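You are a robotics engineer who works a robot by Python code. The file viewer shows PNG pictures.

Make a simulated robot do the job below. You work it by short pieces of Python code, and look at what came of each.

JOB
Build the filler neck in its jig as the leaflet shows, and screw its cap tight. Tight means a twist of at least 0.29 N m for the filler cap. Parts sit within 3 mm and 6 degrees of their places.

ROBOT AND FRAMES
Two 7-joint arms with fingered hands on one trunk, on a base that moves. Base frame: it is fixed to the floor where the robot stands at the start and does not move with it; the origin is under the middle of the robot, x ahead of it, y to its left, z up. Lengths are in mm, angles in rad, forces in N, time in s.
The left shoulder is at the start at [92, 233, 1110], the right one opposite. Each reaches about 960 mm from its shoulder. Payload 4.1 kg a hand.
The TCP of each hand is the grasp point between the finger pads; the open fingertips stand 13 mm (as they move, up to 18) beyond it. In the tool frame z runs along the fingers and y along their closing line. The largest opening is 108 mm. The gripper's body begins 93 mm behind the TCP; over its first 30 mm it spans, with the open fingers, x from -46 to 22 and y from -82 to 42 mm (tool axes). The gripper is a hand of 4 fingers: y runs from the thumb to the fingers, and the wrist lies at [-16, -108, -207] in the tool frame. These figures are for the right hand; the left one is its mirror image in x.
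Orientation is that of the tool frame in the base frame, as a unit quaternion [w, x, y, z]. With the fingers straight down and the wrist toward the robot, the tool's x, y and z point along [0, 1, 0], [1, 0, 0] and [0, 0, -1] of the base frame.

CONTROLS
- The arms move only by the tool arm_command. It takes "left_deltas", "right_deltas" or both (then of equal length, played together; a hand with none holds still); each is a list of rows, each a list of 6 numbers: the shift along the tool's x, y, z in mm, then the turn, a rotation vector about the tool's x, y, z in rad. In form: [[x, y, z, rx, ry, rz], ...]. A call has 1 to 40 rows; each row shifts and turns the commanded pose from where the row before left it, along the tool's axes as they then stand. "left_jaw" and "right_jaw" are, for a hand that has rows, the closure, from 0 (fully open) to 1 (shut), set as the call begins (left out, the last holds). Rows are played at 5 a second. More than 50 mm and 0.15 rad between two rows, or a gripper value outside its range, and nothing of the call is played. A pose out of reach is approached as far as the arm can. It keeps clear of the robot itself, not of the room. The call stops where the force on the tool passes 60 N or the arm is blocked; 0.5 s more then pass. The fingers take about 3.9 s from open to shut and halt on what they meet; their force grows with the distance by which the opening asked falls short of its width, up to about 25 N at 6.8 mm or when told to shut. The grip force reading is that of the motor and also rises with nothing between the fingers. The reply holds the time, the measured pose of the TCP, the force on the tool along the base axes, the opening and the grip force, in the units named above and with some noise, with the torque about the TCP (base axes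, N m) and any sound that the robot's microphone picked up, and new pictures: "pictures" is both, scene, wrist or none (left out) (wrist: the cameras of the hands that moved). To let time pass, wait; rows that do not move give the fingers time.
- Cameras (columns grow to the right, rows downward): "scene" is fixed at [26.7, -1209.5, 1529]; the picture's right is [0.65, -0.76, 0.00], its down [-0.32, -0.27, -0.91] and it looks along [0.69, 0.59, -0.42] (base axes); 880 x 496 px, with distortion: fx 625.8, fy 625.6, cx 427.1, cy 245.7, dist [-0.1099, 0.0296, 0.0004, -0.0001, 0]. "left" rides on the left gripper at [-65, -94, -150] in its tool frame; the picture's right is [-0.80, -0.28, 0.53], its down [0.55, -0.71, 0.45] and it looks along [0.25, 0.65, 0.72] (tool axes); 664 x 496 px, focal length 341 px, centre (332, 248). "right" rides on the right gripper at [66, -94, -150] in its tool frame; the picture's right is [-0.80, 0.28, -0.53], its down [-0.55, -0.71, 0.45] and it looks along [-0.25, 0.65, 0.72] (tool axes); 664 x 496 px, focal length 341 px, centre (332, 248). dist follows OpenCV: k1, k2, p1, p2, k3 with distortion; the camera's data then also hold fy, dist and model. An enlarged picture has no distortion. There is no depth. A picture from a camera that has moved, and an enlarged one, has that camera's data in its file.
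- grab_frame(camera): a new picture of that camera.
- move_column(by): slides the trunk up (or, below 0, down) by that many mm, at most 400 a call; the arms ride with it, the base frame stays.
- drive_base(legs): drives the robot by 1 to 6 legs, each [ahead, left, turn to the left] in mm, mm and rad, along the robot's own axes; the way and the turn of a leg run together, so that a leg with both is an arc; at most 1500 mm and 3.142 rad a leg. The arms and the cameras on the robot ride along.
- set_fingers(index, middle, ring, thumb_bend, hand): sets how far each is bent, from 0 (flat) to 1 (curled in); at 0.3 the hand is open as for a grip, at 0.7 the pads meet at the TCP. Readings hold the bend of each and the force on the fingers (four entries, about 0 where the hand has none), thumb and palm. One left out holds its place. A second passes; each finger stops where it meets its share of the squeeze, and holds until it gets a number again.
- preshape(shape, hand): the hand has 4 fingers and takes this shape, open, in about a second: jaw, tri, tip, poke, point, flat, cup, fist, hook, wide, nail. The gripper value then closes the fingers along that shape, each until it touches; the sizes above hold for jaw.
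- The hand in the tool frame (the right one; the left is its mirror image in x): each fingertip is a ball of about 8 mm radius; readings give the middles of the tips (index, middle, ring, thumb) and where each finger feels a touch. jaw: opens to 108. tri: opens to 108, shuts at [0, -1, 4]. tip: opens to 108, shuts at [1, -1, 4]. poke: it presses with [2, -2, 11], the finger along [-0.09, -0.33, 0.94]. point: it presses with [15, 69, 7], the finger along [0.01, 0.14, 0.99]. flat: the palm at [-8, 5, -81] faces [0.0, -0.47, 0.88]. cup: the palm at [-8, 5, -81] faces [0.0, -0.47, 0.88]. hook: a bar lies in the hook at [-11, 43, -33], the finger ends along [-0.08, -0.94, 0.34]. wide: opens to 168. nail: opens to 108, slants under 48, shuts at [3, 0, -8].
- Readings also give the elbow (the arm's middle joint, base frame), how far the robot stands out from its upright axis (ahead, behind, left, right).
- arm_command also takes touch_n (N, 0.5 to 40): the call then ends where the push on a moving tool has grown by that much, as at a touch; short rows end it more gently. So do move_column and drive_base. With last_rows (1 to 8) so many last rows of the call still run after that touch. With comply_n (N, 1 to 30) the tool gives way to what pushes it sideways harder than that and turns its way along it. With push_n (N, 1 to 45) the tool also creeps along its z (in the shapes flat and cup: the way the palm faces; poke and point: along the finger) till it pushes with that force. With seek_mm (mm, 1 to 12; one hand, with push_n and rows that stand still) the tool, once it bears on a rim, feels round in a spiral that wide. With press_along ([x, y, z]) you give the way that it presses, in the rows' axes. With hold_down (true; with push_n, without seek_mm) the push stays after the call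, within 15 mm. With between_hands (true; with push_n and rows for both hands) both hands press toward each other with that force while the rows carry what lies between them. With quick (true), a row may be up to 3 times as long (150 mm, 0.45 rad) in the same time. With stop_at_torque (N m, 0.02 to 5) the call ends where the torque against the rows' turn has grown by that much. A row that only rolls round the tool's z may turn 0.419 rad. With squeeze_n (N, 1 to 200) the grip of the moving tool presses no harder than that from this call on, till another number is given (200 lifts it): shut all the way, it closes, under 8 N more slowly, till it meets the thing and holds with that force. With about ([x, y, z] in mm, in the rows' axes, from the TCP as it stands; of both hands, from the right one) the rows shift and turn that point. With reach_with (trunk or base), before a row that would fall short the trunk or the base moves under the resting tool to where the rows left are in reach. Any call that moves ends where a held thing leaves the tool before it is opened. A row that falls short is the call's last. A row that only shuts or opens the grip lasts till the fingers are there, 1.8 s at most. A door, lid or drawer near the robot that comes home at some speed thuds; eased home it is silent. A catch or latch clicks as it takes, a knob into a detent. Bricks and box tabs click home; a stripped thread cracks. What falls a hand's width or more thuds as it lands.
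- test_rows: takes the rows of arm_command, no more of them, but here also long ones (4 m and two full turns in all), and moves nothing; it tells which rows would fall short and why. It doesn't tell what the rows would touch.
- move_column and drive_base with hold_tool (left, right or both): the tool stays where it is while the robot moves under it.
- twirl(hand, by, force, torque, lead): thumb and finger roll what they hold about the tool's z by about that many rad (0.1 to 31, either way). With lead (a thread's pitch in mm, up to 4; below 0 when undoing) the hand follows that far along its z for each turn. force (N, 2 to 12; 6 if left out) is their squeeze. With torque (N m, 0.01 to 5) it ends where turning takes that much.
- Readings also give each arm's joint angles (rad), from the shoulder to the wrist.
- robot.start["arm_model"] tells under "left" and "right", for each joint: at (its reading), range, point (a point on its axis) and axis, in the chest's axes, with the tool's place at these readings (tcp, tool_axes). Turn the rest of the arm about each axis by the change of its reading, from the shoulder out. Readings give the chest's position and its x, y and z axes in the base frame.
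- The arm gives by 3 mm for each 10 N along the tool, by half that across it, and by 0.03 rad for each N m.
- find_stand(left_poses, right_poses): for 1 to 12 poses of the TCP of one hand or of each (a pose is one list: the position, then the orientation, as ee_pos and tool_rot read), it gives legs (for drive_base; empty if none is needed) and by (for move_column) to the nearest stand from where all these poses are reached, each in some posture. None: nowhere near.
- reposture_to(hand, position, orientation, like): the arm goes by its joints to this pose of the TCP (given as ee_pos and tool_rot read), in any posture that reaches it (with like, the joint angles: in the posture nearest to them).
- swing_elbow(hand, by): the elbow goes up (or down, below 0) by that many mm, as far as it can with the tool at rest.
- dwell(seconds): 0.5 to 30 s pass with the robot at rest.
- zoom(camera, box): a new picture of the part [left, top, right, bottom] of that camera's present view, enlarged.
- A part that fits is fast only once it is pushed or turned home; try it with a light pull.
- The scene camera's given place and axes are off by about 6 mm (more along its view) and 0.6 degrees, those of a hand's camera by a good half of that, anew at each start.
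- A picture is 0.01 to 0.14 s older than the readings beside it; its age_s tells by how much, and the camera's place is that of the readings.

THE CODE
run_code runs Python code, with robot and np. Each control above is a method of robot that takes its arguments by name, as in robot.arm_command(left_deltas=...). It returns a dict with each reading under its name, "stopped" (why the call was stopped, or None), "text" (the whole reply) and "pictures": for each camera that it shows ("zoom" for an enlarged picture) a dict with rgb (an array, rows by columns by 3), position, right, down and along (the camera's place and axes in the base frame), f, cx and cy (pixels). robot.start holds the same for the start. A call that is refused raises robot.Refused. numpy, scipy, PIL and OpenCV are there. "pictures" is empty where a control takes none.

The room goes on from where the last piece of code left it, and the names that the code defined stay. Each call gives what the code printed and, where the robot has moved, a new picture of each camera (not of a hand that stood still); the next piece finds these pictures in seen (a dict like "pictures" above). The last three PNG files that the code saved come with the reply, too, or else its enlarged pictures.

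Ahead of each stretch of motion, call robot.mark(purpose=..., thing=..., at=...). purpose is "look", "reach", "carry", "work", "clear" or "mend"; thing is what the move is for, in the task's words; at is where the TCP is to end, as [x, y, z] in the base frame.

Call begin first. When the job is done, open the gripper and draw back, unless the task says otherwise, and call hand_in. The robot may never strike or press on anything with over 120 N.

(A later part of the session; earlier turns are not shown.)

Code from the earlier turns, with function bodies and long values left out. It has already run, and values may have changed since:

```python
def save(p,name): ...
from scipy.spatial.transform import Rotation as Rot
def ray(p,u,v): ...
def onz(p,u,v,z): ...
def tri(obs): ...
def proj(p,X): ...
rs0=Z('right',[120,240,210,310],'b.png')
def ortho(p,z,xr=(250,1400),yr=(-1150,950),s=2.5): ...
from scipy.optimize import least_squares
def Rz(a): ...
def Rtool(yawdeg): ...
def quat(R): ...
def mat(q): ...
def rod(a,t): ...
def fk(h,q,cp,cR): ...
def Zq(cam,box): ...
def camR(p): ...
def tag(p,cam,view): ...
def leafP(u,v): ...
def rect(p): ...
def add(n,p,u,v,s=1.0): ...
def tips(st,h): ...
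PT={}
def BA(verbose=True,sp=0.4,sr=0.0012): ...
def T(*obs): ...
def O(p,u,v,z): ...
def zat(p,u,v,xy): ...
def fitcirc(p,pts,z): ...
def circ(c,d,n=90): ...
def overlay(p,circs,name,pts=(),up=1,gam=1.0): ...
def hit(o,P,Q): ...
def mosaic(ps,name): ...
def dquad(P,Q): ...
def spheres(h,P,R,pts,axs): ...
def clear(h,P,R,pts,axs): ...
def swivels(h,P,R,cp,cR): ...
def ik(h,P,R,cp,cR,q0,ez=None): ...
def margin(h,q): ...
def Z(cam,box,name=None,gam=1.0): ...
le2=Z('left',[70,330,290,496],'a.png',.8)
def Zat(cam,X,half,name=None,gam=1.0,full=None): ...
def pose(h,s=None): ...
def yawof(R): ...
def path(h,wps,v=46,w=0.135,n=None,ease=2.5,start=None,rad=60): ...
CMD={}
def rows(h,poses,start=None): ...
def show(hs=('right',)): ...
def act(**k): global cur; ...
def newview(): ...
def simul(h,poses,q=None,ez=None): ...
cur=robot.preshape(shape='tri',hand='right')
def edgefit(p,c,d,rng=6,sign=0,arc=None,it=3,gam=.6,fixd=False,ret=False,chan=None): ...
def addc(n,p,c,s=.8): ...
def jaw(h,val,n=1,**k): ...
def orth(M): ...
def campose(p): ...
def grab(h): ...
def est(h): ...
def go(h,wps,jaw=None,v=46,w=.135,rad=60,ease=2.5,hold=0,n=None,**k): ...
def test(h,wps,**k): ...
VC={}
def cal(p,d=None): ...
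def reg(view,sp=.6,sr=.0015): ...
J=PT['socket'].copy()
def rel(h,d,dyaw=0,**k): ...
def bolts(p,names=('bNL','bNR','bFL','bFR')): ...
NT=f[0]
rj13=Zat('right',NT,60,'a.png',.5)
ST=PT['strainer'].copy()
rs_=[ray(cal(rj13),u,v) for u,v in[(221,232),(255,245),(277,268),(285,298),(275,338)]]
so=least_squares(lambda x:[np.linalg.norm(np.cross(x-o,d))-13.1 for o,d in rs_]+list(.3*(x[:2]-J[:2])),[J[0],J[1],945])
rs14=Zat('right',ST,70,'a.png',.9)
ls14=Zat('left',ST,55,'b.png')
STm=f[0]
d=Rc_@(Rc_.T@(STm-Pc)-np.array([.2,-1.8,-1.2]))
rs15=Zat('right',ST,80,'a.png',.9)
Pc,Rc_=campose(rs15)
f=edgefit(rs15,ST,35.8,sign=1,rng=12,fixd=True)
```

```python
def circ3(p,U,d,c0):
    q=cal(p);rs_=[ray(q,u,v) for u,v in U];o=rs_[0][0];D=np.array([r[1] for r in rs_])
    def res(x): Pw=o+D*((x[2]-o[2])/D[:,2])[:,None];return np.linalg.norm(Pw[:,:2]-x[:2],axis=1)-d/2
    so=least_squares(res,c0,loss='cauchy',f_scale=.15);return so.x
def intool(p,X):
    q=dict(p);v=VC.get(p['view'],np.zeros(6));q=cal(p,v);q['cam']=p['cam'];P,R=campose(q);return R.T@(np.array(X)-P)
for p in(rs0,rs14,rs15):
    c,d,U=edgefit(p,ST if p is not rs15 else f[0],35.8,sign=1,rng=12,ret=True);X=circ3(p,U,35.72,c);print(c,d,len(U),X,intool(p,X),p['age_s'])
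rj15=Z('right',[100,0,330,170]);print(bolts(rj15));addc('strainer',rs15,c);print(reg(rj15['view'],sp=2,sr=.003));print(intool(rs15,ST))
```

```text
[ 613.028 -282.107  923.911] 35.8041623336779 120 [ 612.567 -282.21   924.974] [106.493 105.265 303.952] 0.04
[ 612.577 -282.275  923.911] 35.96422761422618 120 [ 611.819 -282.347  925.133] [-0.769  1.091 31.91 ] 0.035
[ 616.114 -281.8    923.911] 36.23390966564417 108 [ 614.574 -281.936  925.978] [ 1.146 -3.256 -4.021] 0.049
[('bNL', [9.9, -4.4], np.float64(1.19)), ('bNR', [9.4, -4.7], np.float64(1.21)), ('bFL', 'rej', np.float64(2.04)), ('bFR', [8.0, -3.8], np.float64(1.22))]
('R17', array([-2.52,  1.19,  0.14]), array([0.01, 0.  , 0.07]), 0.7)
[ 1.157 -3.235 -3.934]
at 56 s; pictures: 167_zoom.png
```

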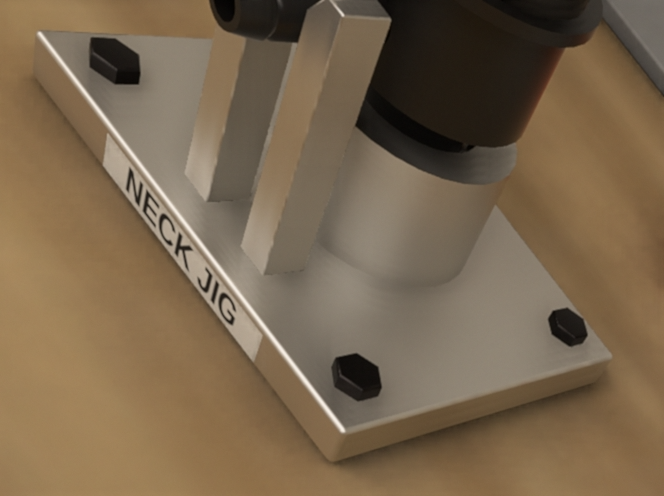

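```python
d=CMD['right'][1]@(np.array([1.15,-3.24,-4.0])-np.array([.2,-1.8,-1.4]))
rel('right',d,jaw=1,hold=6,squeeze_n=12)
def held(p,c0,d,rng=12,sign=1,arc=None,**k):
    c,dd,U=edgefit(p,c0,d,sign=sign,rng=rng,ret=True,arc=arc,**k);X=circ3(p,U,d,c);return X,intool(p,X),len(U)
rs16=Zat('right',ST,80,'a.png',.9);ls16=Zat('left',ST,55,'b.png')
Pc,Rc_=campose(rs16);print(held(rs16,Pc+Rc_@[.2,-1.8,-1.4],35.72))
```

```text
t 57.5 stopped None
right [ 615.2 -280.   923.3] yaw 40.5 z [-0.004 -0.005 -1.   ] F [-0.4, -0.1, 0.2] M [0.01, -0.01, 0.03] w 38.6 g 11.3
  tips [[10.3, 25.7, 4.9], [-9.2, 25.9, 3.6], [-26.5, -8.2, -64.4], [-1.6, -28.7, 3.2]] ff [5.3, 5.7, 0.1, 0.0, 10.5, 0.0]
  q [1.283, 0.223, -1.813, 2.091, 0.534, -1.712, 2.281] elbow [840.2, -513.7, 1208.8] clear [ 55. 268.]
  >> left_mean force: [-0.23, 0.14, -0.05]
  >> right_mean force: [-0.06, -0.1, -0.08]
  >> right_touch: [[6.9, 21.0, 5.4], [-7.7, 21.0, 3.9], -, [-1.9, -23.2, 3.7]]
  >> right joints allow a turn about the tool's z of: [0.873, -3.491]
  est [ 614.727 -279.949  923.685] cmd [ 614.399 -280.943  923.259] diff [0.328 0.995 0.426] [-0.25   0.196  0.46 ]
(array([ 613.427, -280.27 ,  924.567]), array([ 0.252, -0.873, -0.494]), 107)
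at 57 s; pictures: scene, right, a.png, b.png
```

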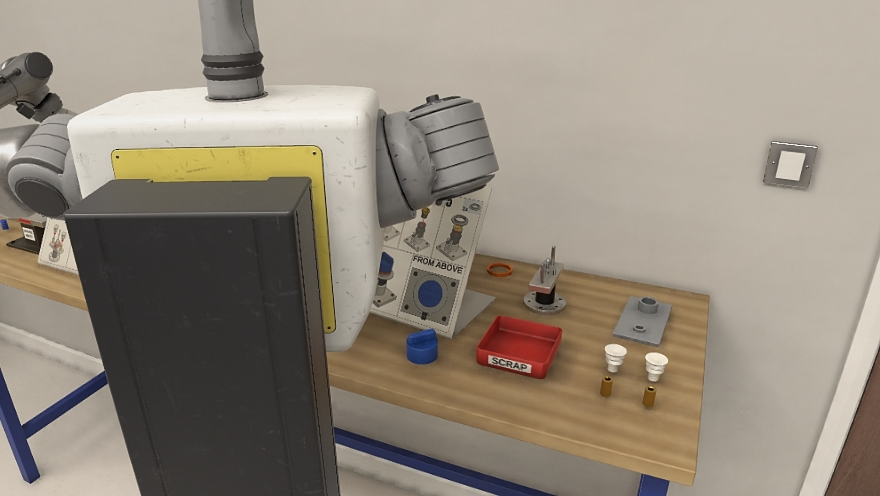

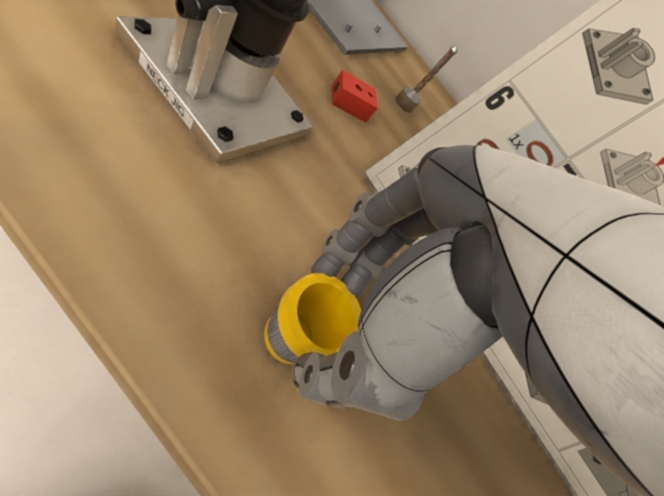

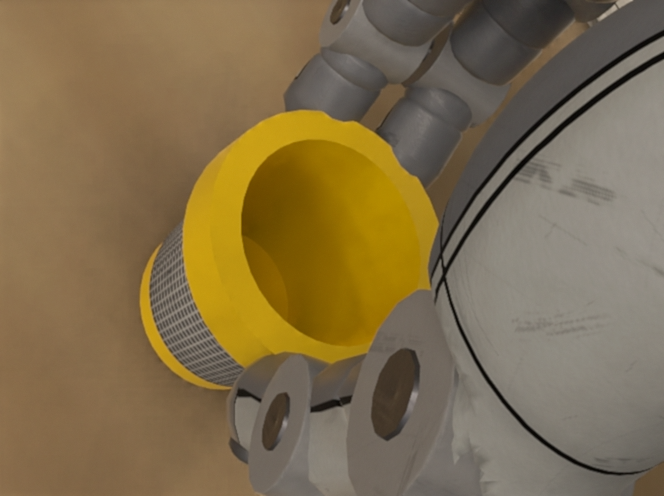

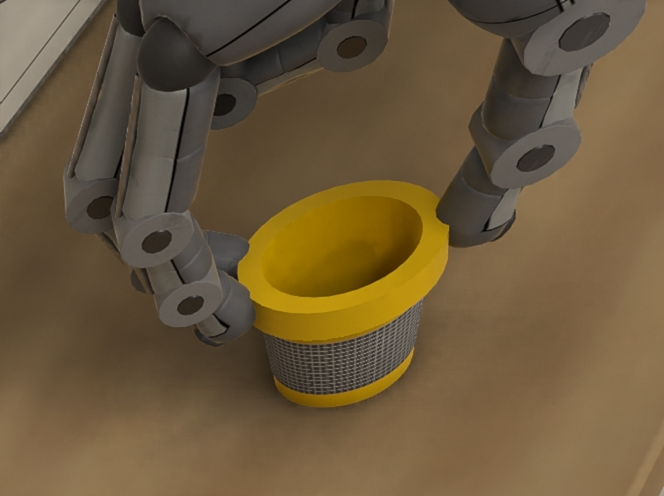

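```python
lj17=Z('left',[390,135,530,255]);bolts(lj17);reg(lj17['view']);f=edgefit(lj17,NT,40.7,sign=1,rng=8);print(f);NT=f[0]
robot.mark(purpose='carry',thing='strainer',at=[646,-78,1010])
tg=NT-Rtool(55)@[.2,-1,0];P,R=CMD['right']
go('right',[([P[0],P[1],1000],40),([630,-175,1082],48),([tg[0],tg[1],1082],55),([tg[0],tg[1],1053],55)],rad=35,v=36)
lj18=Z('left',[370,100,530,255],'a.png',.7);rj18=Z('right',[130,250,380,485],'b.png',.7)
print(bolts(lj18),reg(lj18['view'],2,.003));print(bolts(rj18),reg(rj18['view'],2,.003))
Pc,Rc_=campose(cal(rj18,VC[rj18['view']]));h=held(rj18,Pc+Rc_@[.2,-.9,-.5],35.72,rng=6);print(h,h[0]-NT)
print('left top',edgefit(lj18,h[0],35.72,sign=1,rng=8),'bottom',edgefit(lj18,h[0]-[0,0,43],33.5,sign=-1,rng=8,arc=[(90,220)],fixd=True))
print('neck R',edgefit(rj18,NT,40.7,sign=1,rng=6,arc=[(110,230)],fixd=True))
```

```text
(array([ 647.806,  -80.174, 1000.5  ]), 40.85, '120/120')
t 60.3 stopped None
right [ 649.2  -81.1 1054.1] yaw 55.4 z [ 0.001 -0.003 -1.   ] F [-0.5, 0.8, 0.3] M [-0.01, -0.01, -0.02] w 39.0 g 12.3
  tips [[10.2, 25.8, 4.1], [-9.2, 25.9, 3.6], [-26.8, -4.3, -71.2], [-1.6, -28.7, 3.2]] ff [5.5, 5.5, 0.0, 0.1, 10.6, 0.0]
  q [1.532, 0.127, -1.522, 1.587, 0.812, -1.342, 1.667] elbow [806.2, -451.3, 1304.8] clear [ 86. 286.]
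  >> right_touch: [[7.3, 20.8, 3.5], [-8.3, 21.1, 4.0], -, [-0.9, -24.1, 3.0]]
  >> right joints allow a turn about the tool's z of: [0.873, -2.094]
  est [ 648.582  -81.234 1053.709] cmd [ 648.543  -79.469 1053.   ] diff [ 0.039 -1.765  0.709] [-0.199 -0.116  0.474]
[('bNL', [6.0, 1.0], np.float64(1.21)), ('bNR', [6.1, 0.8], np.float64(1.21)), ('bFL', [5.5, 1.0], np.float64(1.21)), ('bFR', 'rej', np.float64(0.63))] ('L19', array([-1.44, -0.29,  0.33]), array([ 0.02, -0.1 , -0.  ]), 0.2)
[('bNL', [2.2, 2.7], np.float64(1.14)), ('bNR', [2.7, 2.5], np.float64(1.15)), ('bFL', [1.5, 1.8], np.float64(1.13)), ('bFR', [1.7, 1.8], np.float64(1.16))] ('R19', array([-0.65, -0.83, -0.19]), array([0.  , 0.  , 0.06]), 0.2)
(array([ 647.204,  -80.994, 1052.874]), array([-0.213, -0.4  ,  0.587]), 97) [-0.602 -0.82  52.374]
left top (array([ 647.919,  -81.993, 1052.874]), 35.28, '106/120') bottom (array([ 646.012,  -81.196, 1009.874]), 33.5, '65/65')
neck R (array([ 646.946,  -79.179, 1000.5  ]), 40.7, '60/60')
at 60 s; pictures: scene, right, a.png, b.png
```

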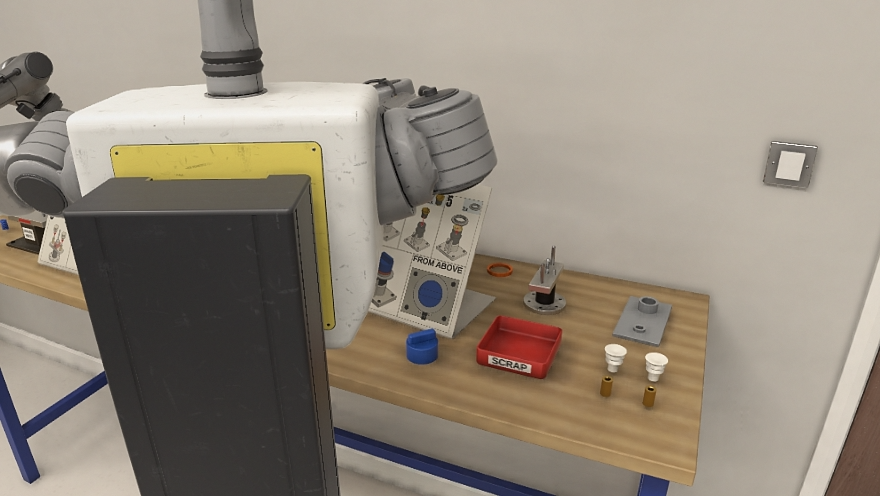

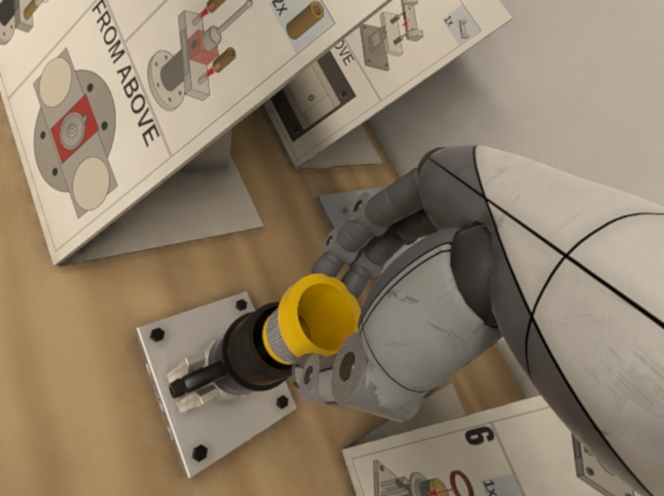

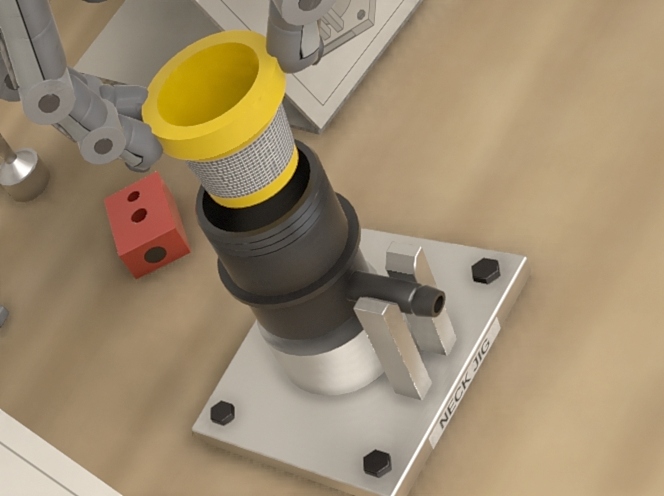

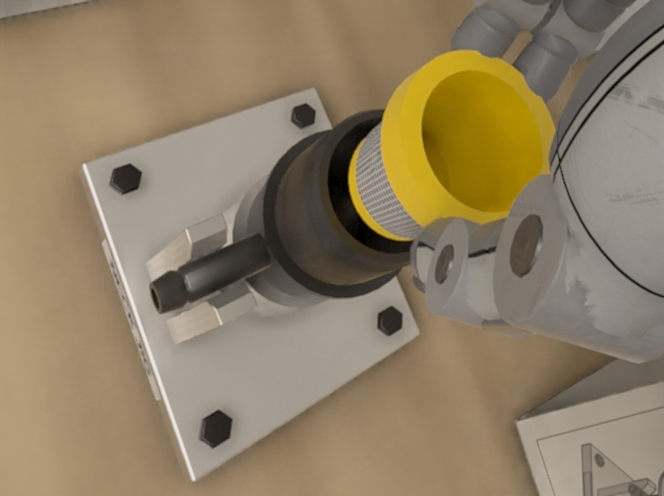

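```python
P,R=CMD['right'];Pk=P+[0,1.6,0]
go('right',[(P+[0,1.6,-6],R),(P+[0,1.6,-46],R)],v=4,rad=2,ease=1.5,touch_n=4)
if cur['stopped']: CMD['right']=(np.array([Pk[0],Pk[1],CMD['right'][0][2]]),R)
lj19=Z('left',[385,120,530,255],'a.png',.7);rj19=Z('right',[130,250,380,485],'b.png',.7)
print(bolts(lj19),reg(lj19['view'],2,.003));print(bolts(rj19),reg(rj19['view'],2,.003))
Pc,Rc_=campose(cal(rj19,VC[rj19['view']]));h=held(rj19,Pc+Rc_@[0,-.5,0],35.72,rng=6);print(h,h[0]-NT)
print('left top',edgefit(lj19,h[0],35.72,sign=1,rng=8))
```

```text
t 63.6 stopped stopped in row 13 (right hand): the force on the tool changed by as much as was asked; the commanded pose now lies on the row's line, as far along as the tool got
right [ 648.   -77.9 1011.9] yaw 55.4 z [ 0.001 -0.003 -1.   ] F [-0.4, -0.1, 1.6] M [-0.04, -0.01, 0.01] w 38.7 g 11.5
  tips [[10.2, 25.8, 4.1], [-9.2, 25.9, 3.6], [-26.8, -4.3, -71.2], [-2.2, -29.3, 3.6]] ff [5.5, 5.6, 0.0, 0.0, 10.9, 0.1]
  q [1.491, 0.096, -1.58, 1.534, 0.764, -1.293, 1.686] elbow [797.7, -451.5, 1280.9] clear [ 86. 292.]
  >> right_touch: [[7.3, 20.6, 4.4], [-7.7, 19.9, 4.6], -, [-1.5, -23.5, 2.9]]
  >> right joints allow a turn about the tool's z of: [0.873, -1.047]
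  >> stopped in row 13 (right hand): the force on the tool changed by as much as was asked; the commanded pose now lies on the row's line, as far along as the tool got
  est [ 648.002  -77.939 1011.473] cmd [ 648.002  -77.939 1011.473] diff [0. 0. 0.] [0. 0. 0.]
[('bNL', [6.8, 0.7], np.float64(1.17)), ('bNR', [7.2, 0.3], np.float64(1.21)), ('bFL', [6.3, 0.7], np.float64(1.22)), ('bFR', 'rej', np.float64(0.62))] ('L20', array([-1.38, -0.18,  0.42]), array([ 0.01, -0.1 , -0.01]), 0.2)
[('bNL', [5.7, 0.8], np.float64(1.12)), ('bNR', [5.9, -0.3], np.float64(1.13)), ('bFL', [3.7, 0.6], np.float64(1.15)), ('bFR', 'rej', np.float64(0.56))] ('R20', array([-1.29, -0.37, -0.79]), array([-0.01, -0.03,  0.05]), 0.3)
(array([ 645.139,  -78.783, 1012.123]), array([ 0.391, -1.618, -1.104]), 105) [-2.667  1.391 11.623]
left top (array([ 645.223,  -78.725, 1012.123]), 35.7, '119/120')
at 64 s; pictures: scene, right, a.png, b.png
```

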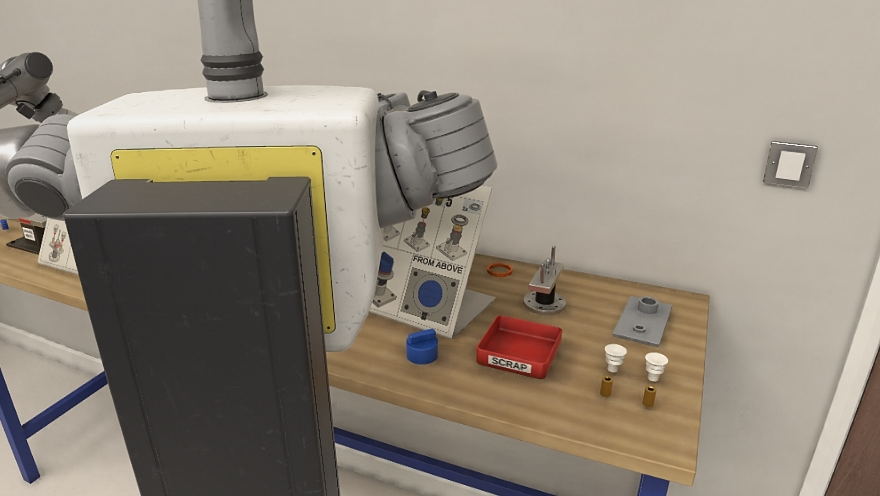

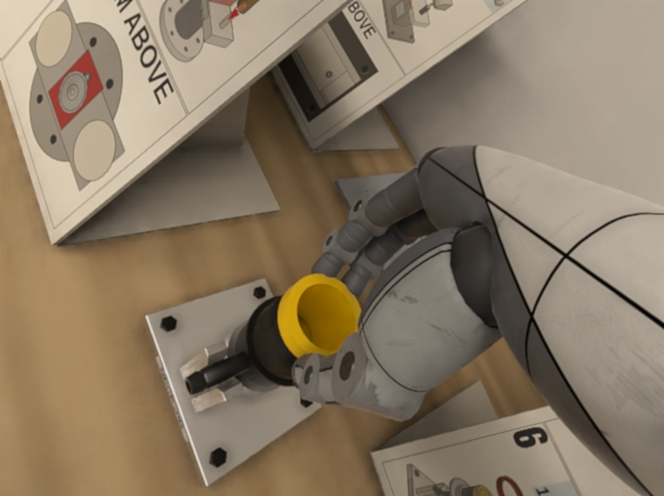

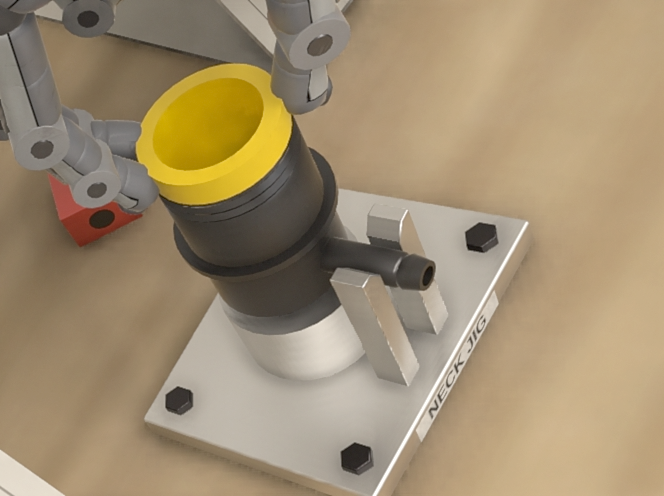

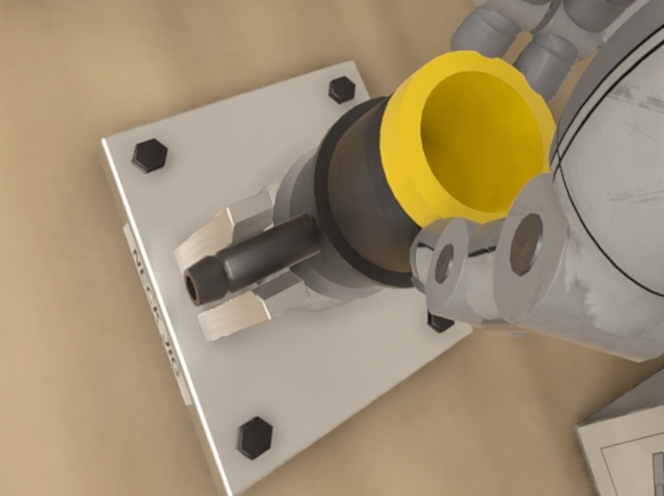

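```python
print('collar',edgefit(lj19,[645.5,-79.3,964.8],56.3,rng=6,arc=[(50,80),(225,250)],fixd=False),edgefit(rj19,[645.5,-79.3,967.8],56.3,rng=5,arc=[(100,260)],sign=1))
robot.mark(purpose='clear',thing='strainer',at=[648,-78,1100])
jaw('right',0.36,n=1)
SE=PT['sealc'].copy();P,R=CMD['right']
wr=[([P[0],P[1],1130],55),([800,-230,1240],62),([1070,-480,1240],80),([SE[0]-8,SE[1]-3,1150],88),([SE[0]-6,SE[1]-2,1040],88)]
ps=test('right',wr);simul('right',ps[::3]+ps[-1:])
for ez in(1200,1260,1320,1380): simul('right',[(np.array([SE[0],SE[1],z]),Rtool(88)) for z in(1040,893)],q=np.array([1.3,1.2,-1.8,1.5,.9,-.3,.8]),ez=ez)
wl=[([440,120,1270],5),([285,285,1300],88)]
ps=test('left',wl);simul('left',ps[::3]+ps[-1:])
```

```text
collar (array([647.233, -79.836, 964.8  ]), 55.91, '28/28') (array([645.155, -79.721, 967.8  ]), 55.19, '70/80')
t 65.2 stopped None
right [ 646.5  -77.6 1011. ] yaw 55.4 z [ 0.001 -0.003 -1.   ] F [0.1, 0.3, -0.9] M [0.03, 0.0, -0.05] w 68.9 g 0.0
  tips [[9.3, 41.8, 5.2], [-8.9, 41.2, 3.3], [-26.7, -6.9, -60.3], [-4.9, -43.0, 2.8]] ff [0.0, 0.0, 0.0, 0.1, 0.0, 0.0]
  q [1.491, 0.096, -1.58, 1.534, 0.763, -1.293, 1.688] elbow [797.8, -447.8, 1278.3] clear [ 85. 292.]
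  >> left_mean force: [-0.2, -0.03, 0.03]
  >> right_mean force: [0.13, -0.03, 0.48]
  >> right joints allow a turn about the tool's z of: [0.873, -1.047]
22 every row is in reach
right fingertips at the last pose, as now bent (base frame): [[1105.0, -443.0, 1035.0], [1124.0, -444.0, 1036.0], [1140.0, -493.0, 1100.0], [1117.0, -529.0, 1037.0]]
right [ 649.  -78. 1027.] e0 m0.51 [ 86. 288.] elb [ 800. -448. 1289.] [ 1.51  0.11 -1.56  1.55  0.79 -1.3   1.68]
right [ 668.  -98. 1140.] e0 m0.58 [112. 264.] elb [ 831. -467. 1349.] [ 1.61  0.25 -1.39  1.71  0.93 -1.43  1.59]
right [ 752. -182. 1205.] e0 m0.53 [121. 218.] elb [ 909. -562. 1370.] [ 1.56  0.57 -1.24  1.98  1.01 -1.47  1.43]
right [ 846. -272. 1240.] e0 m0.39 [108. 203.] elb [ 955. -675. 1349.] [ 1.39  0.85 -1.    2.12  1.11 -1.46  1.12]
right [ 946. -365. 1240.] e0 m0.39 [108. 138.] elb [ 962. -793. 1326.] [ 1.17  1.1  -0.77  2.12  1.27 -1.36  0.7 ]
right [1046. -457. 1237.] e0 m0.57 [145.  74.] elb [ 947. -869. 1310.] [ 0.95  1.24 -0.51  1.94  1.5  -1.32  0.2 ]
right [1108. -487. 1131.] e0 m0.79 [123.  26.] elb [ 938. -879. 1263.] [ 0.79  1.19 -0.51  1.72  1.56 -1.21 -0.24]
right [1113. -487. 1040.] e0 m0.85 [65. 22.] elb [ 928. -876. 1219.] [ 0.68  1.11 -0.55  1.67  1.48 -1.11 -0.33]
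right [1113. -487. 1040.] e0 m0.85 [65. 22.] elb [ 928. -876. 1219.] [ 0.68  1.11 -0.55  1.67  1.48 -1.11 -0.33]
right [1119. -485. 1040.] e0 m0.83 [70. 15.] elb [ 925. -865. 1200.] [ 0.66  1.05 -0.47  1.63  1.44 -1.18 -0.36]
right [1119. -485.  893.] e0 m1.06 [93. 15.] elb [ 929. -853. 1200.] [ 0.72  1.05 -0.92  1.45  1.56 -0.76 -0.5 ]
right [1119. -485. 1040.] e0 m0.87 [70. 15.] elb [ 938. -878. 1260.] [ 0.8   1.2  -0.76  1.64  1.6  -0.97 -0.34]
right [1119. -485.  893.] e0 m1.06 [93. 15.] elb [ 949. -837. 1260.] [ 0.95  1.13 -1.32  1.45  1.8  -0.55 -0.54]
right [1119. -485. 1040.] e0 m0.87 [70. 15.] elb [ 946. -874. 1320.] [ 1.02  1.3  -1.13  1.65  1.76 -0.78 -0.37]
right [1119. -485.  893.] e0 m0.59 [93. 15.] elb [ 962. -794. 1320.] [ 1.24  1.12 -1.77  1.41  2.27 -0.37 -0.8 ]
right [1119. -485. 1040.] e0 m0.87 [70. 15.] elb [ 950. -853. 1380.] [ 1.33  1.33 -1.57  1.64  1.99 -0.6  -0.47]
right [1119. -485.  893.] e0 m0.00 [87. 16.] elb [ 964. -748. 1352.] [ 1.42  1.03 -2.07  1.29  2.86 -0.37 -1.24]
16 every row is in reach
left fingertips at the last pose, as now bent (base frame): [[295.0, 344.0, 1297.0], [276.0, 346.0, 1297.0], [258.0, 347.0, 1301.0], [275.0, 223.0, 1299.0]]
left [ 474.   89. 1173.] e0 m0.65 [120. 444.] elb [ 100.  -61. 1289.] [ 0.46  1.42 -0.11  1.79  1.85 -1.36 -0.52]
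left [ 437.  124. 1262.] e0 m0.61 [191. 468.] elb [  82.  -69. 1329.] [ 0.45  1.52  0.03  1.76  1.79 -1.4  -0.22]
left [ 395.  168. 1279.] e0 m0.66 [224. 498.] elb [  61.  -82. 1344.] [ 0.33  1.58  0.12  1.74  1.62 -1.35  0.07]
left [ 354.  212. 1287.] e0 m0.67 [256. 535.] elb [  52.  -89. 1358.] [ 0.27  1.64  0.12  1.69  1.45 -1.33  0.38]
left [ 313.  256. 1295.] e0 m0.61 [293. 576.] elb [  61.  -84. 1368.] [ 0.38  1.65 -0.03  1.6   1.27 -1.39  0.67]
left [ 285.  285. 1300.] e0 m0.52 [320. 586.] elb [  78.  -74. 1365.] [ 0.54  1.63 -0.18  1.49  1.14 -1.48  0.83]
left [ 285.  285. 1300.] e0 m0.52 [320. 586.] elb [  78.  -74. 1365.] [ 0.54  1.63 -0.18  1.49  1.14 -1.48  0.83]
at 65 s; pictures: scene, right
```

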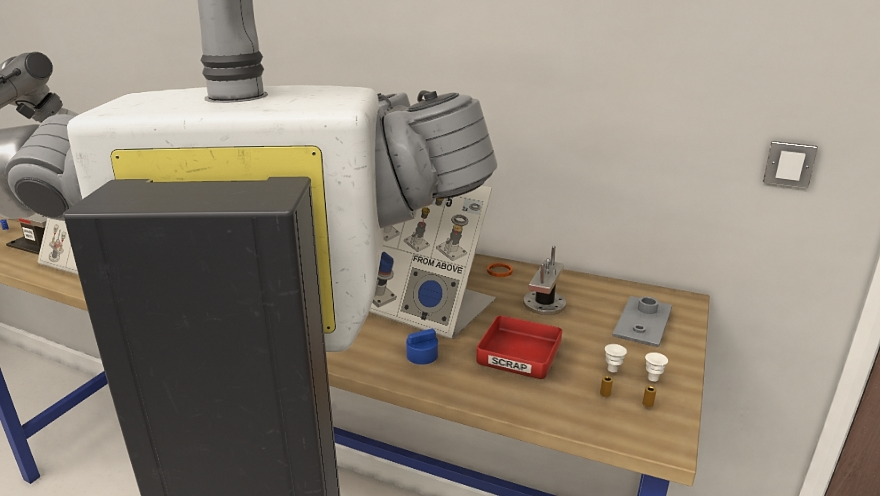

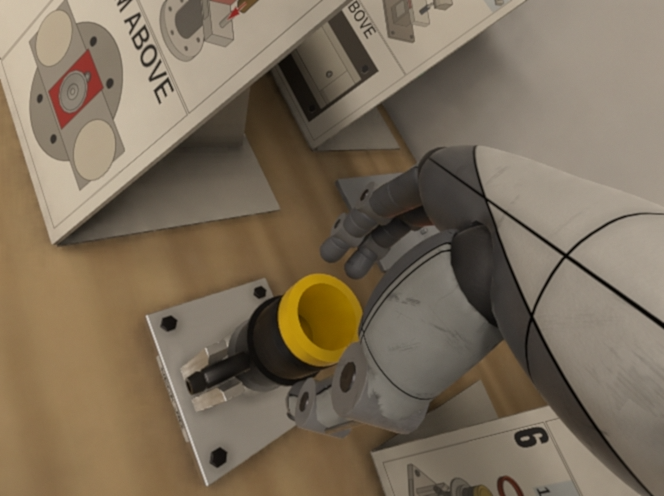

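```python
newview();lj20=Z('left',[385,120,530,255]);bolts(lj20);reg(lj20['view'],2,.003);print(edgefit(lj20,[645.2,-78.7,1012],35.72,sign=1,rng=8))
def go2(wl,wr,**k):
    n=max(len(path('left',wl,start=CMD['left'])),len(path('right',wr,start=CMD['right'])))
    pl=path('left',wl,start=CMD['left'],n=n);pr=path('right',wr,start=CMD['right'],n=n)
    r=act(left_deltas=rows('left',pl,CMD['left']),right_deltas=rows('right',pr,CMD['right']),**k);newview()
    for h,ps in(('left',pl),('right',pr)):
        e=est(h);CMD[h]=ps[-1] if r['stopped'] is None else e
        print(h,'est',e[0],'diff',e[0]-CMD[h][0],np.degrees(Rot.from_matrix(e[1]@CMD[h][1].T).as_rotvec()))
robot.mark(purpose='reach',thing='seal ring (right hand) and flange ring (left hand)',at=[1118,-485,893])
wr=[([P[0],P[1],1130],55),([800,-230,1240],62),([1060,-480,1240],80),([SE[0]-22,SE[1]-7,1150],88),([SE[0]-18,SE[1]-6,1040],88)]
go2(wl,wr,right_jaw=.28)
```

```text
(array([ 645.299,  -78.936, 1012.   ]), 35.67, '120/120')
t 70.1 stopped None
left [ 285.1  285.7 1301.3] yaw 87.8 z [ 0.002  0.002 -1.   ] F [-0.5, -0.5, 0.2] M [0.0, 0.02, -0.04] w 107.8 g 0.1
  tips [[-8.6, 61.4, 3.7], [10.2, 61.9, 3.7], [28.2, 62.1, -0.3], [7.5, -60.8, 2.0]] ff [0.1, 0.0, 0.0, 0.0, 0.0, 0.0]
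  q [0.543, 1.696, -0.265, 1.485, 1.222, -1.398, 0.841] elbow [71.1, -86.9, 1390.7] clear [325. 592.]
right [1102.7 -491.4 1037. ] yaw 88.4 z [-0.002  0.    -1.   ] F [-0.2, -0.2, -1.1] M [0.0, 0.03, 0.01] w 77.1 g 0.1
  tips [[10.5, 45.7, 5.3], [-9.1, 47.2, 4.0], [-27.5, -8.3, -60.4], [-4.3, -46.6, 3.0]] ff [0.0, 0.0, 0.0, 0.1, 0.0, 0.0]
  q [1.049, 1.346, -1.194, 1.74, 1.744, -0.726, -0.316] elbow [946.2, -893.5, 1331.3] clear [59. 35.]
  >> left joints allow a turn about the tool's z of: [1.396, -1.745]
  >> right joints allow a turn about the tool's z of: [2.967, -2.793]
left est [ 283.531  286.271 1301.496] diff [-1.469  1.271  1.496] [ 0.081 -0.147 -0.225]
right est [1102.522 -490.87  1037.795] diff [ 1.552  0.122 -2.205] [0.054 0.134 0.417]
at 70 s; pictures: scene, right, left, 190_zoom.png
```

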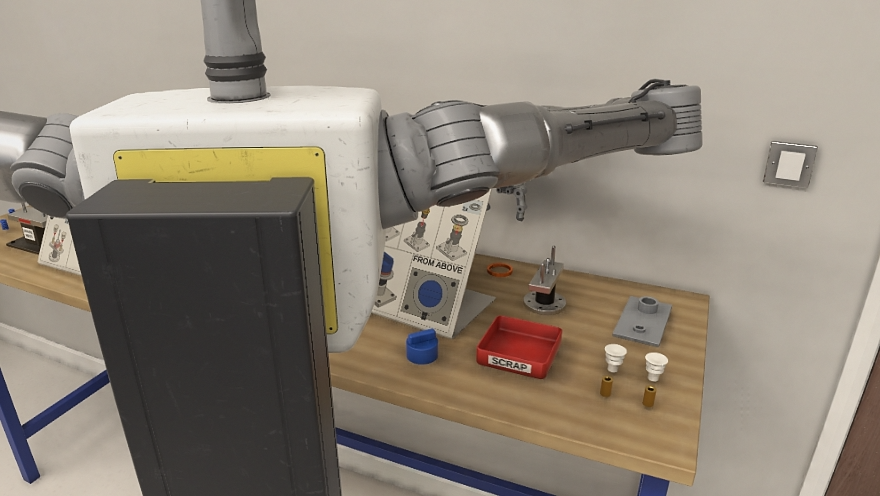

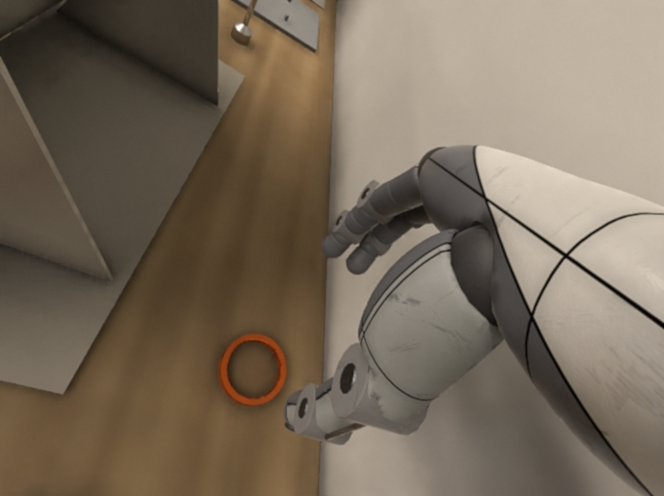

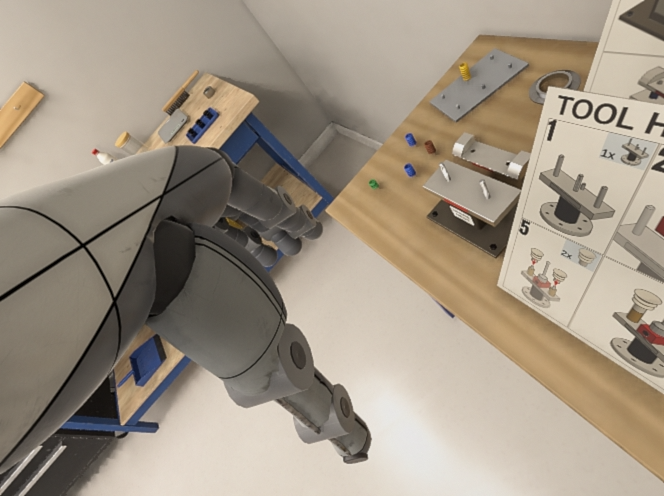

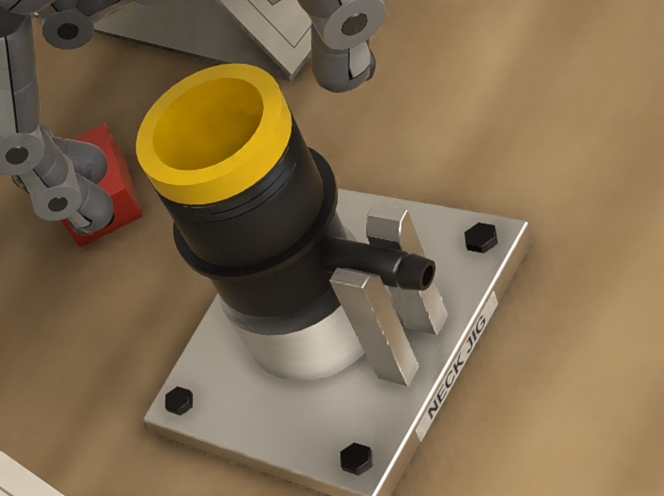

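```python
L22=grab('left');R22=grab('right');st22=cur
lf22=Z('left',[505,50,605,125],'a.png',.8)
rs22=Zat('right',SE,48,'b.png',.8)
ss22=Z('scene',[470,250,530,290],'c.png',.8)
print('flange',O(L22,555,86,888))
for n,(u,v) in dict(tableFL=(327,210),tableBL=(479,35),back=(600,42)).items(): print(n,O(L22,u,v,881))
print('leaf2 TL',O(L22,549,87,1146),T((L22,549,87),(le2,30,362)),'FL',O(L22,498,286,884))
print('leaf3 FL',O(le2,360,194,884),'edge',ray(cal(L22),585,88),ray(cal(L22),611,0))
print('room corner',O(L22,333,137,0),'other bench leg',O(L22,160,428,0),'bench corner',O(L22,257,100,880),O(L22,122,425,880))
print('wall near seal',O(R22,326,250,881),O(R22,320,470,881))
```

```text
flange [718.09  692.185 888.   ]
tableFL [203.308 816.834 881.   ]
tableBL [751.855 985.919 881.   ]
back [833.88  721.241 881.   ]
leaf2 TL [ 542.625  463.361 1146.   ] (array([ 543.398,  464.453, 1144.517]), [0.2, 0.2]) FL [399.518 419.849 884.   ]
leaf3 FL [644.493 571.596 884.   ] edge (array([ 345.205,  187.251, 1447.86 ]), array([ 0.478,  0.556, -0.68 ])) (array([ 345.205,  187.251, 1447.86 ]), array([ 0.57 ,  0.601, -0.56 ]))
room corner [ 274.    2388.001    0.   ] other bench leg [-1589.425  1146.682     0.   ] bench corner [ 150.646 1601.039  880.   ] [-564.656  639.139  880.   ]
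wall near seal [1143.983 -318.477  881.   ] [1210.809 -532.703  881.   ]
at 70 s; pictures: a.png, b.png, c.png
```

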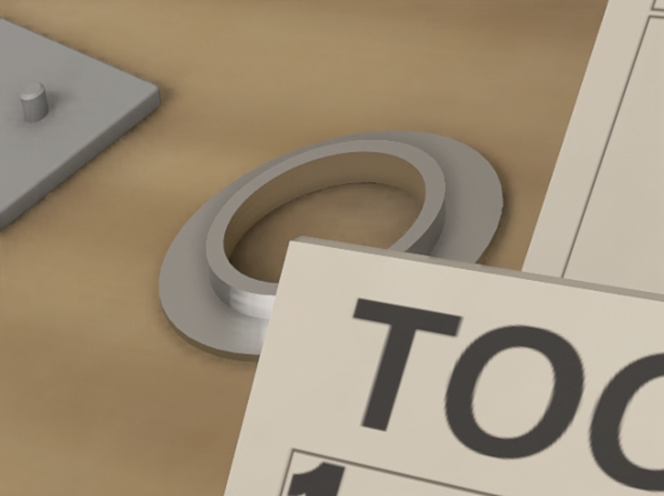

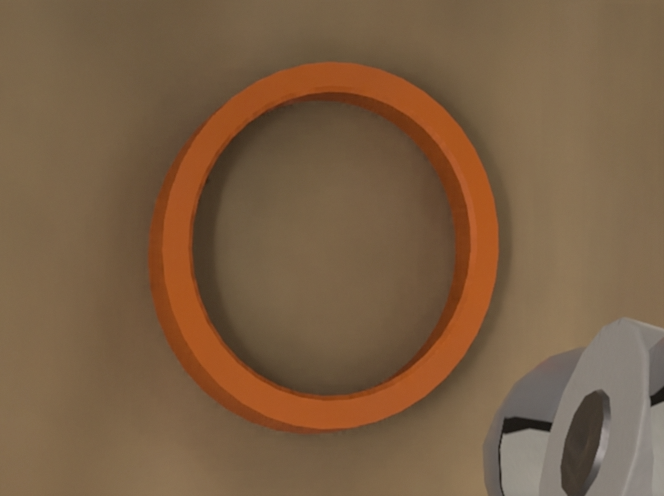

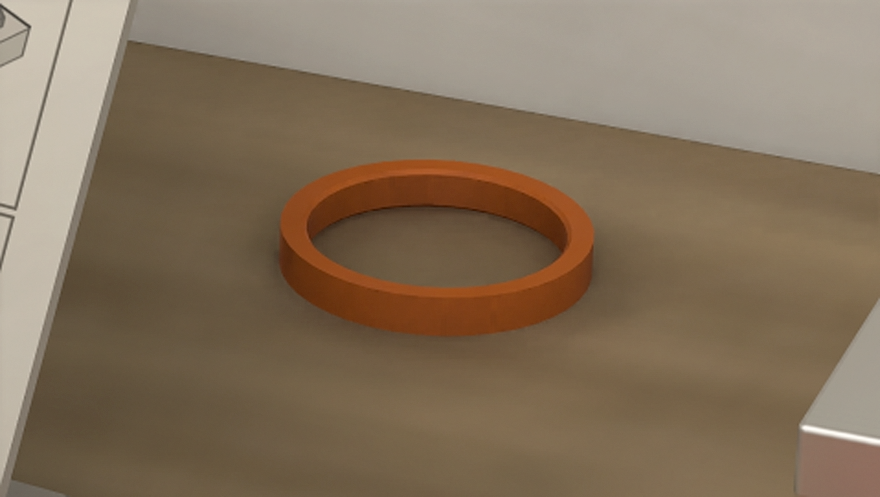

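```python
fs=fitcirc(ss22,[(280,224),(430,160),(594,235),(445,297)],889);fr=fitcirc(rs22,[(163,245),(331,62),(499,245),(331,429)],889)
X=tri([(cal(ss22),*proj(cal(ss22),fs[0])[0]),(cal(rs22),*proj(cal(rs22),fr[0])[0])]);print(fs,fr,X);SE=X[0]
print('outer',edgefit(rs22,SE,58.6,rng=4,chan=[1,-.5,-.5],sign=-1,arc=[(-40,130)]),'inner',edgefit(rs22,SE,50,rng=3,sign=1,arc=[(160,300)],chan=[1,0,0]),fitcirc(rs22,[(192,245),(331,92),(471,245),(331,395)],SE[2]-1))
print('bottom',zat(ss22,445,336,O(ss22,445,297,SE[2])))
for z in(879,880,881,882):print(fitcirc(rs22,[(149,255),(160,190),(175,352),(230,411),(300,433)],z),fitcirc(ss22,[(280,262),(330,313),(445,336),(550,316),(592,272)],z)[:2])
print('flange disc',fitcirc(lf22,[(159,280),(230,352),(400,131),(503,200),(485,260),(230,186)],883),'collar',fitcirc(lf22,[(207,245),(370,139),(445,190),(262,295)],893),fitcirc(lf22,[(223,243),(362,150),(426,190),(270,282)],893))
```

```text
(array([1117.366, -485.349,  889.   ]), np.float64(58.8), array([ 0.11, -0.11,  0.11, -0.12])) (array([1119.021, -483.033,  889.   ]), np.float64(59.16), array([-0.01,  0.01, -0.01,  0.01])) (array([1119.685, -483.099,  887.55 ]), [0.6, 0.6])
outer (array([1119.253, -482.577,  887.55 ]), 59.49, '85/85') inner (array([1119.747, -482.599,  887.55 ]), 50.54, '63/70') (array([1119.401, -482.502,  886.55 ]), np.float64(49.38), array([ 0.06, -0.06,  0.06, -0.06]))
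bottom [1096.86  -502.016  879.433]
(array([1119.682, -482.113,  879.   ]), np.float64(59.86), array([-0.03,  0.03, -0.08,  0.13, -0.06])) (array([1120.751, -483.058,  879.   ]), np.float64(58.84))
(array([1119.413, -482.431,  880.   ]), np.float64(59.66), array([-0.03,  0.03, -0.08,  0.13, -0.06])) (array([1119.074, -484.177,  880.   ]), np.float64(58.75))
(array([1119.145, -482.749,  881.   ]), np.float64(59.47), array([-0.03,  0.03, -0.08,  0.13, -0.06])) (array([1117.397, -485.296,  881.   ]), np.float64(58.67))
(array([1118.876, -483.067,  882.   ]), np.float64(59.27), array([-0.03,  0.03, -0.08,  0.13, -0.06])) (array([1115.721, -486.416,  882.   ]), np.float64(58.58))
flange disc (array([719.368, 696.395, 883.   ]), np.float64(84.91), array([ 0.33, -0.45,  0.07, -0.68,  0.77, -0.06])) collar (array([718.887, 696.385, 893.   ]), np.float64(58.25), array([-0.2 ,  0.17, -0.17,  0.19])) (array([719.043, 696.825, 893.   ]), np.float64(49.5), array([-0.07,  0.06, -0.06,  0.07]))
at 70 s; pictures: none, as the robot has not moved
```

```python
SE=np.array([1119.3,-482.7,888.2]);e=est('right')
Rs=Rtool(88)@Rot.from_rotvec([-np.radians(.8),0,0]).as_matrix()
print('thumb lower by',(Rs@[0,35,0]-Rs@[0,-35,0])[2])
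tg=SE-Rs@[0.2,-1.2,0];tg[2]=904
go('right',[([tg[0]-1,tg[1],960],Rs),(tg-[.7,0,0],Rs)],v=30,rad=30)
rs23=Zat('right',SE,85,'a.png',.8);ss23=Z('scene',[460,215,550,295],'b.png',.8)
f=edgefit(rs23,SE,59.3,rng=12,chan=[1,-.5,-.5],sign=-1,arc=[(0,140)],fixd=True);print(f,intool(rs23,f[0]))
```

```text
thumb lower by 0.977352623740169
t 71.9 stopped None
right [1119.1 -479.   906. ] yaw 88.3 z [-0.002  0.012 -1.   ] F [-1.2, 0.8, -0.3] M [0.02, -0.03, -0.01] w 77.1 g 0.1
  tips [[10.5, 45.7, 5.3], [-9.1, 47.2, 4.0], [-27.5, -8.3, -60.4], [-4.3, -46.6, 3.0]] ff [0.0, 0.0, 0.0, 0.0, 0.0, 0.1]
  q [0.909, 1.143, -1.227, 1.496, 1.728, -0.588, -0.485] elbow [948.8, -851.0, 1255.3] clear [88. 16.]
  >> right joints allow a turn about the tool's z of: [0.0, -1.222]
  est [1118.573 -479.044  905.954] cmd [1118.842 -481.508  904.   ] diff [-0.269  2.464  1.954] [-0.096  0.102  0.257]
(array([1118.126, -484.427,  888.2  ]), 59.3, '63/70') [-0.267 -5.556 17.64 ]
at 72 s; pictures: scene, right, a.png, b.png
```

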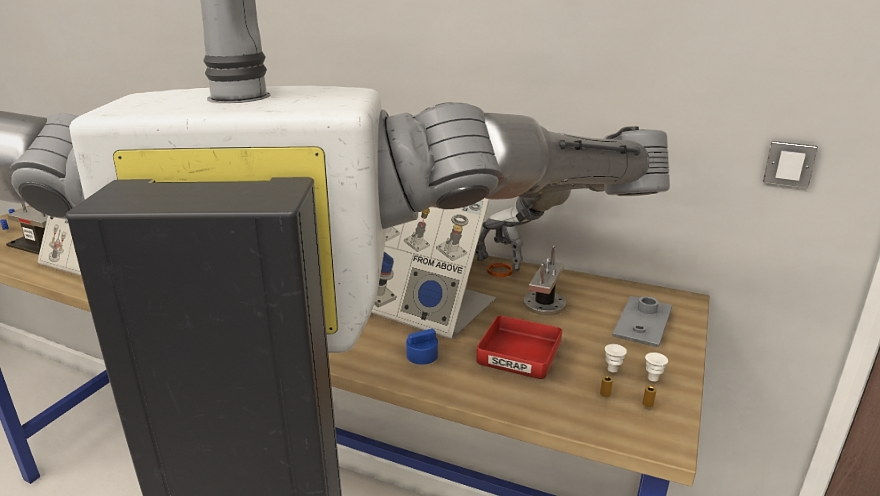

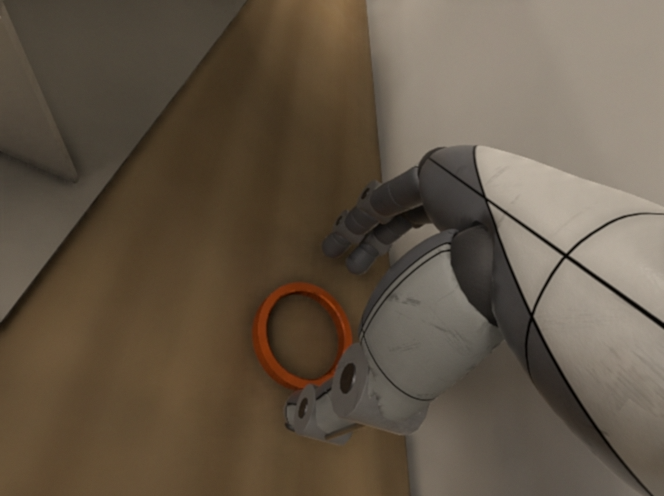

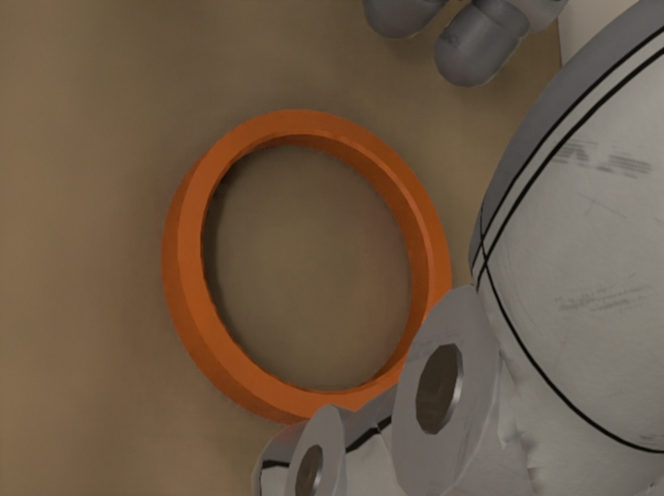

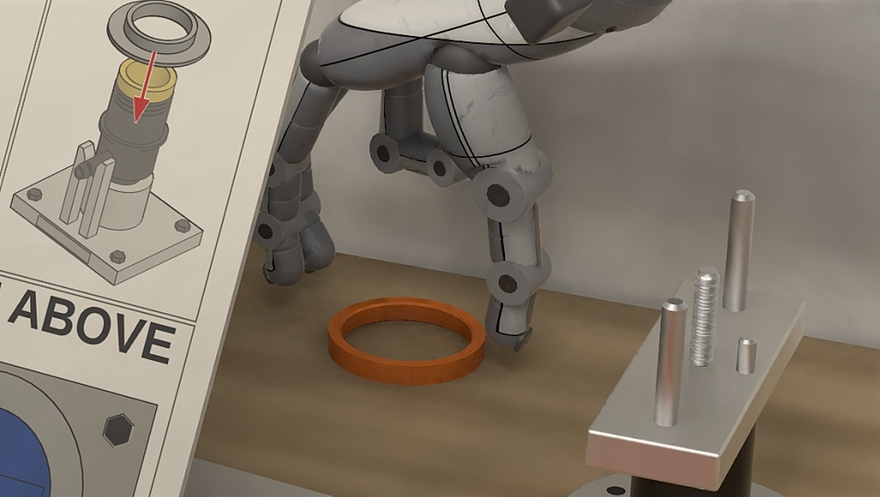

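```python
P,R=CMD['right'];d=R@[-.5,-4,0];d[2]=0;Pk=P+d
go('right',[(Pk+[0,0,-4],R),(Pk+[0,0,-19],R)],v=2.5,rad=1,ease=.5,touch_n=2.5,jaw=.35)
if cur['stopped']: CMD['right']=(np.array([Pk[0],Pk[1],CMD['right'][0][2]]),R)
rs24=Zat('right',SE,85,'a.png',.8);ss24=Z('scene',[470,240,535,285],'b.png',.8)
f=edgefit(rs24,SE,59.3,rng=14,chan=[1,-.5,-.5],sign=-1,arc=[(30,140)],fixd=True);print(f,intool(rs24,f[0]))
```

```text
t 73.9 stopped stopped in row 8 (right hand): the force on the tool changed by as much as was asked; the commanded pose now lies on the row's line, as far along as the tool got
right [1121.3 -483.8  893. ] yaw 88.1 z [ 0.     0.012 -1.   ] F [-0.3, -0.1, -1.1] M [0.04, 0.02, 0.03] w 70.4 g 0.0
  tips [[9.0, 43.2, 5.5], [-8.8, 43.0, 4.0], [-27.5, -8.3, -60.4], [-4.4, -43.4, 2.9]] ff [0.0, 0.0, 0.0, 0.0, 0.1, 0.0]
  q [0.887, 1.133, -1.22, 1.477, 1.733, -0.581, -0.515] elbow [945.0, -850.8, 1246.3] clear [92. 17.]
  >> right joints allow a turn about the tool's z of: [0.0, -1.047]
  >> stopped in row 8 (right hand): the force on the tool changed by as much as was asked; the commanded pose now lies on the row's line, as far along as the tool got
  est [1120.177 -484.736  892.94 ] cmd [1120.177 -484.736  892.94 ] diff [0. 0. 0.] [0. 0. 0.]
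(array([1118.232, -485.005,  888.2  ]), 59.3, '53/55') [0.845 0.583 4.686]
at 74 s; pictures: scene, right, a.png, b.png
```

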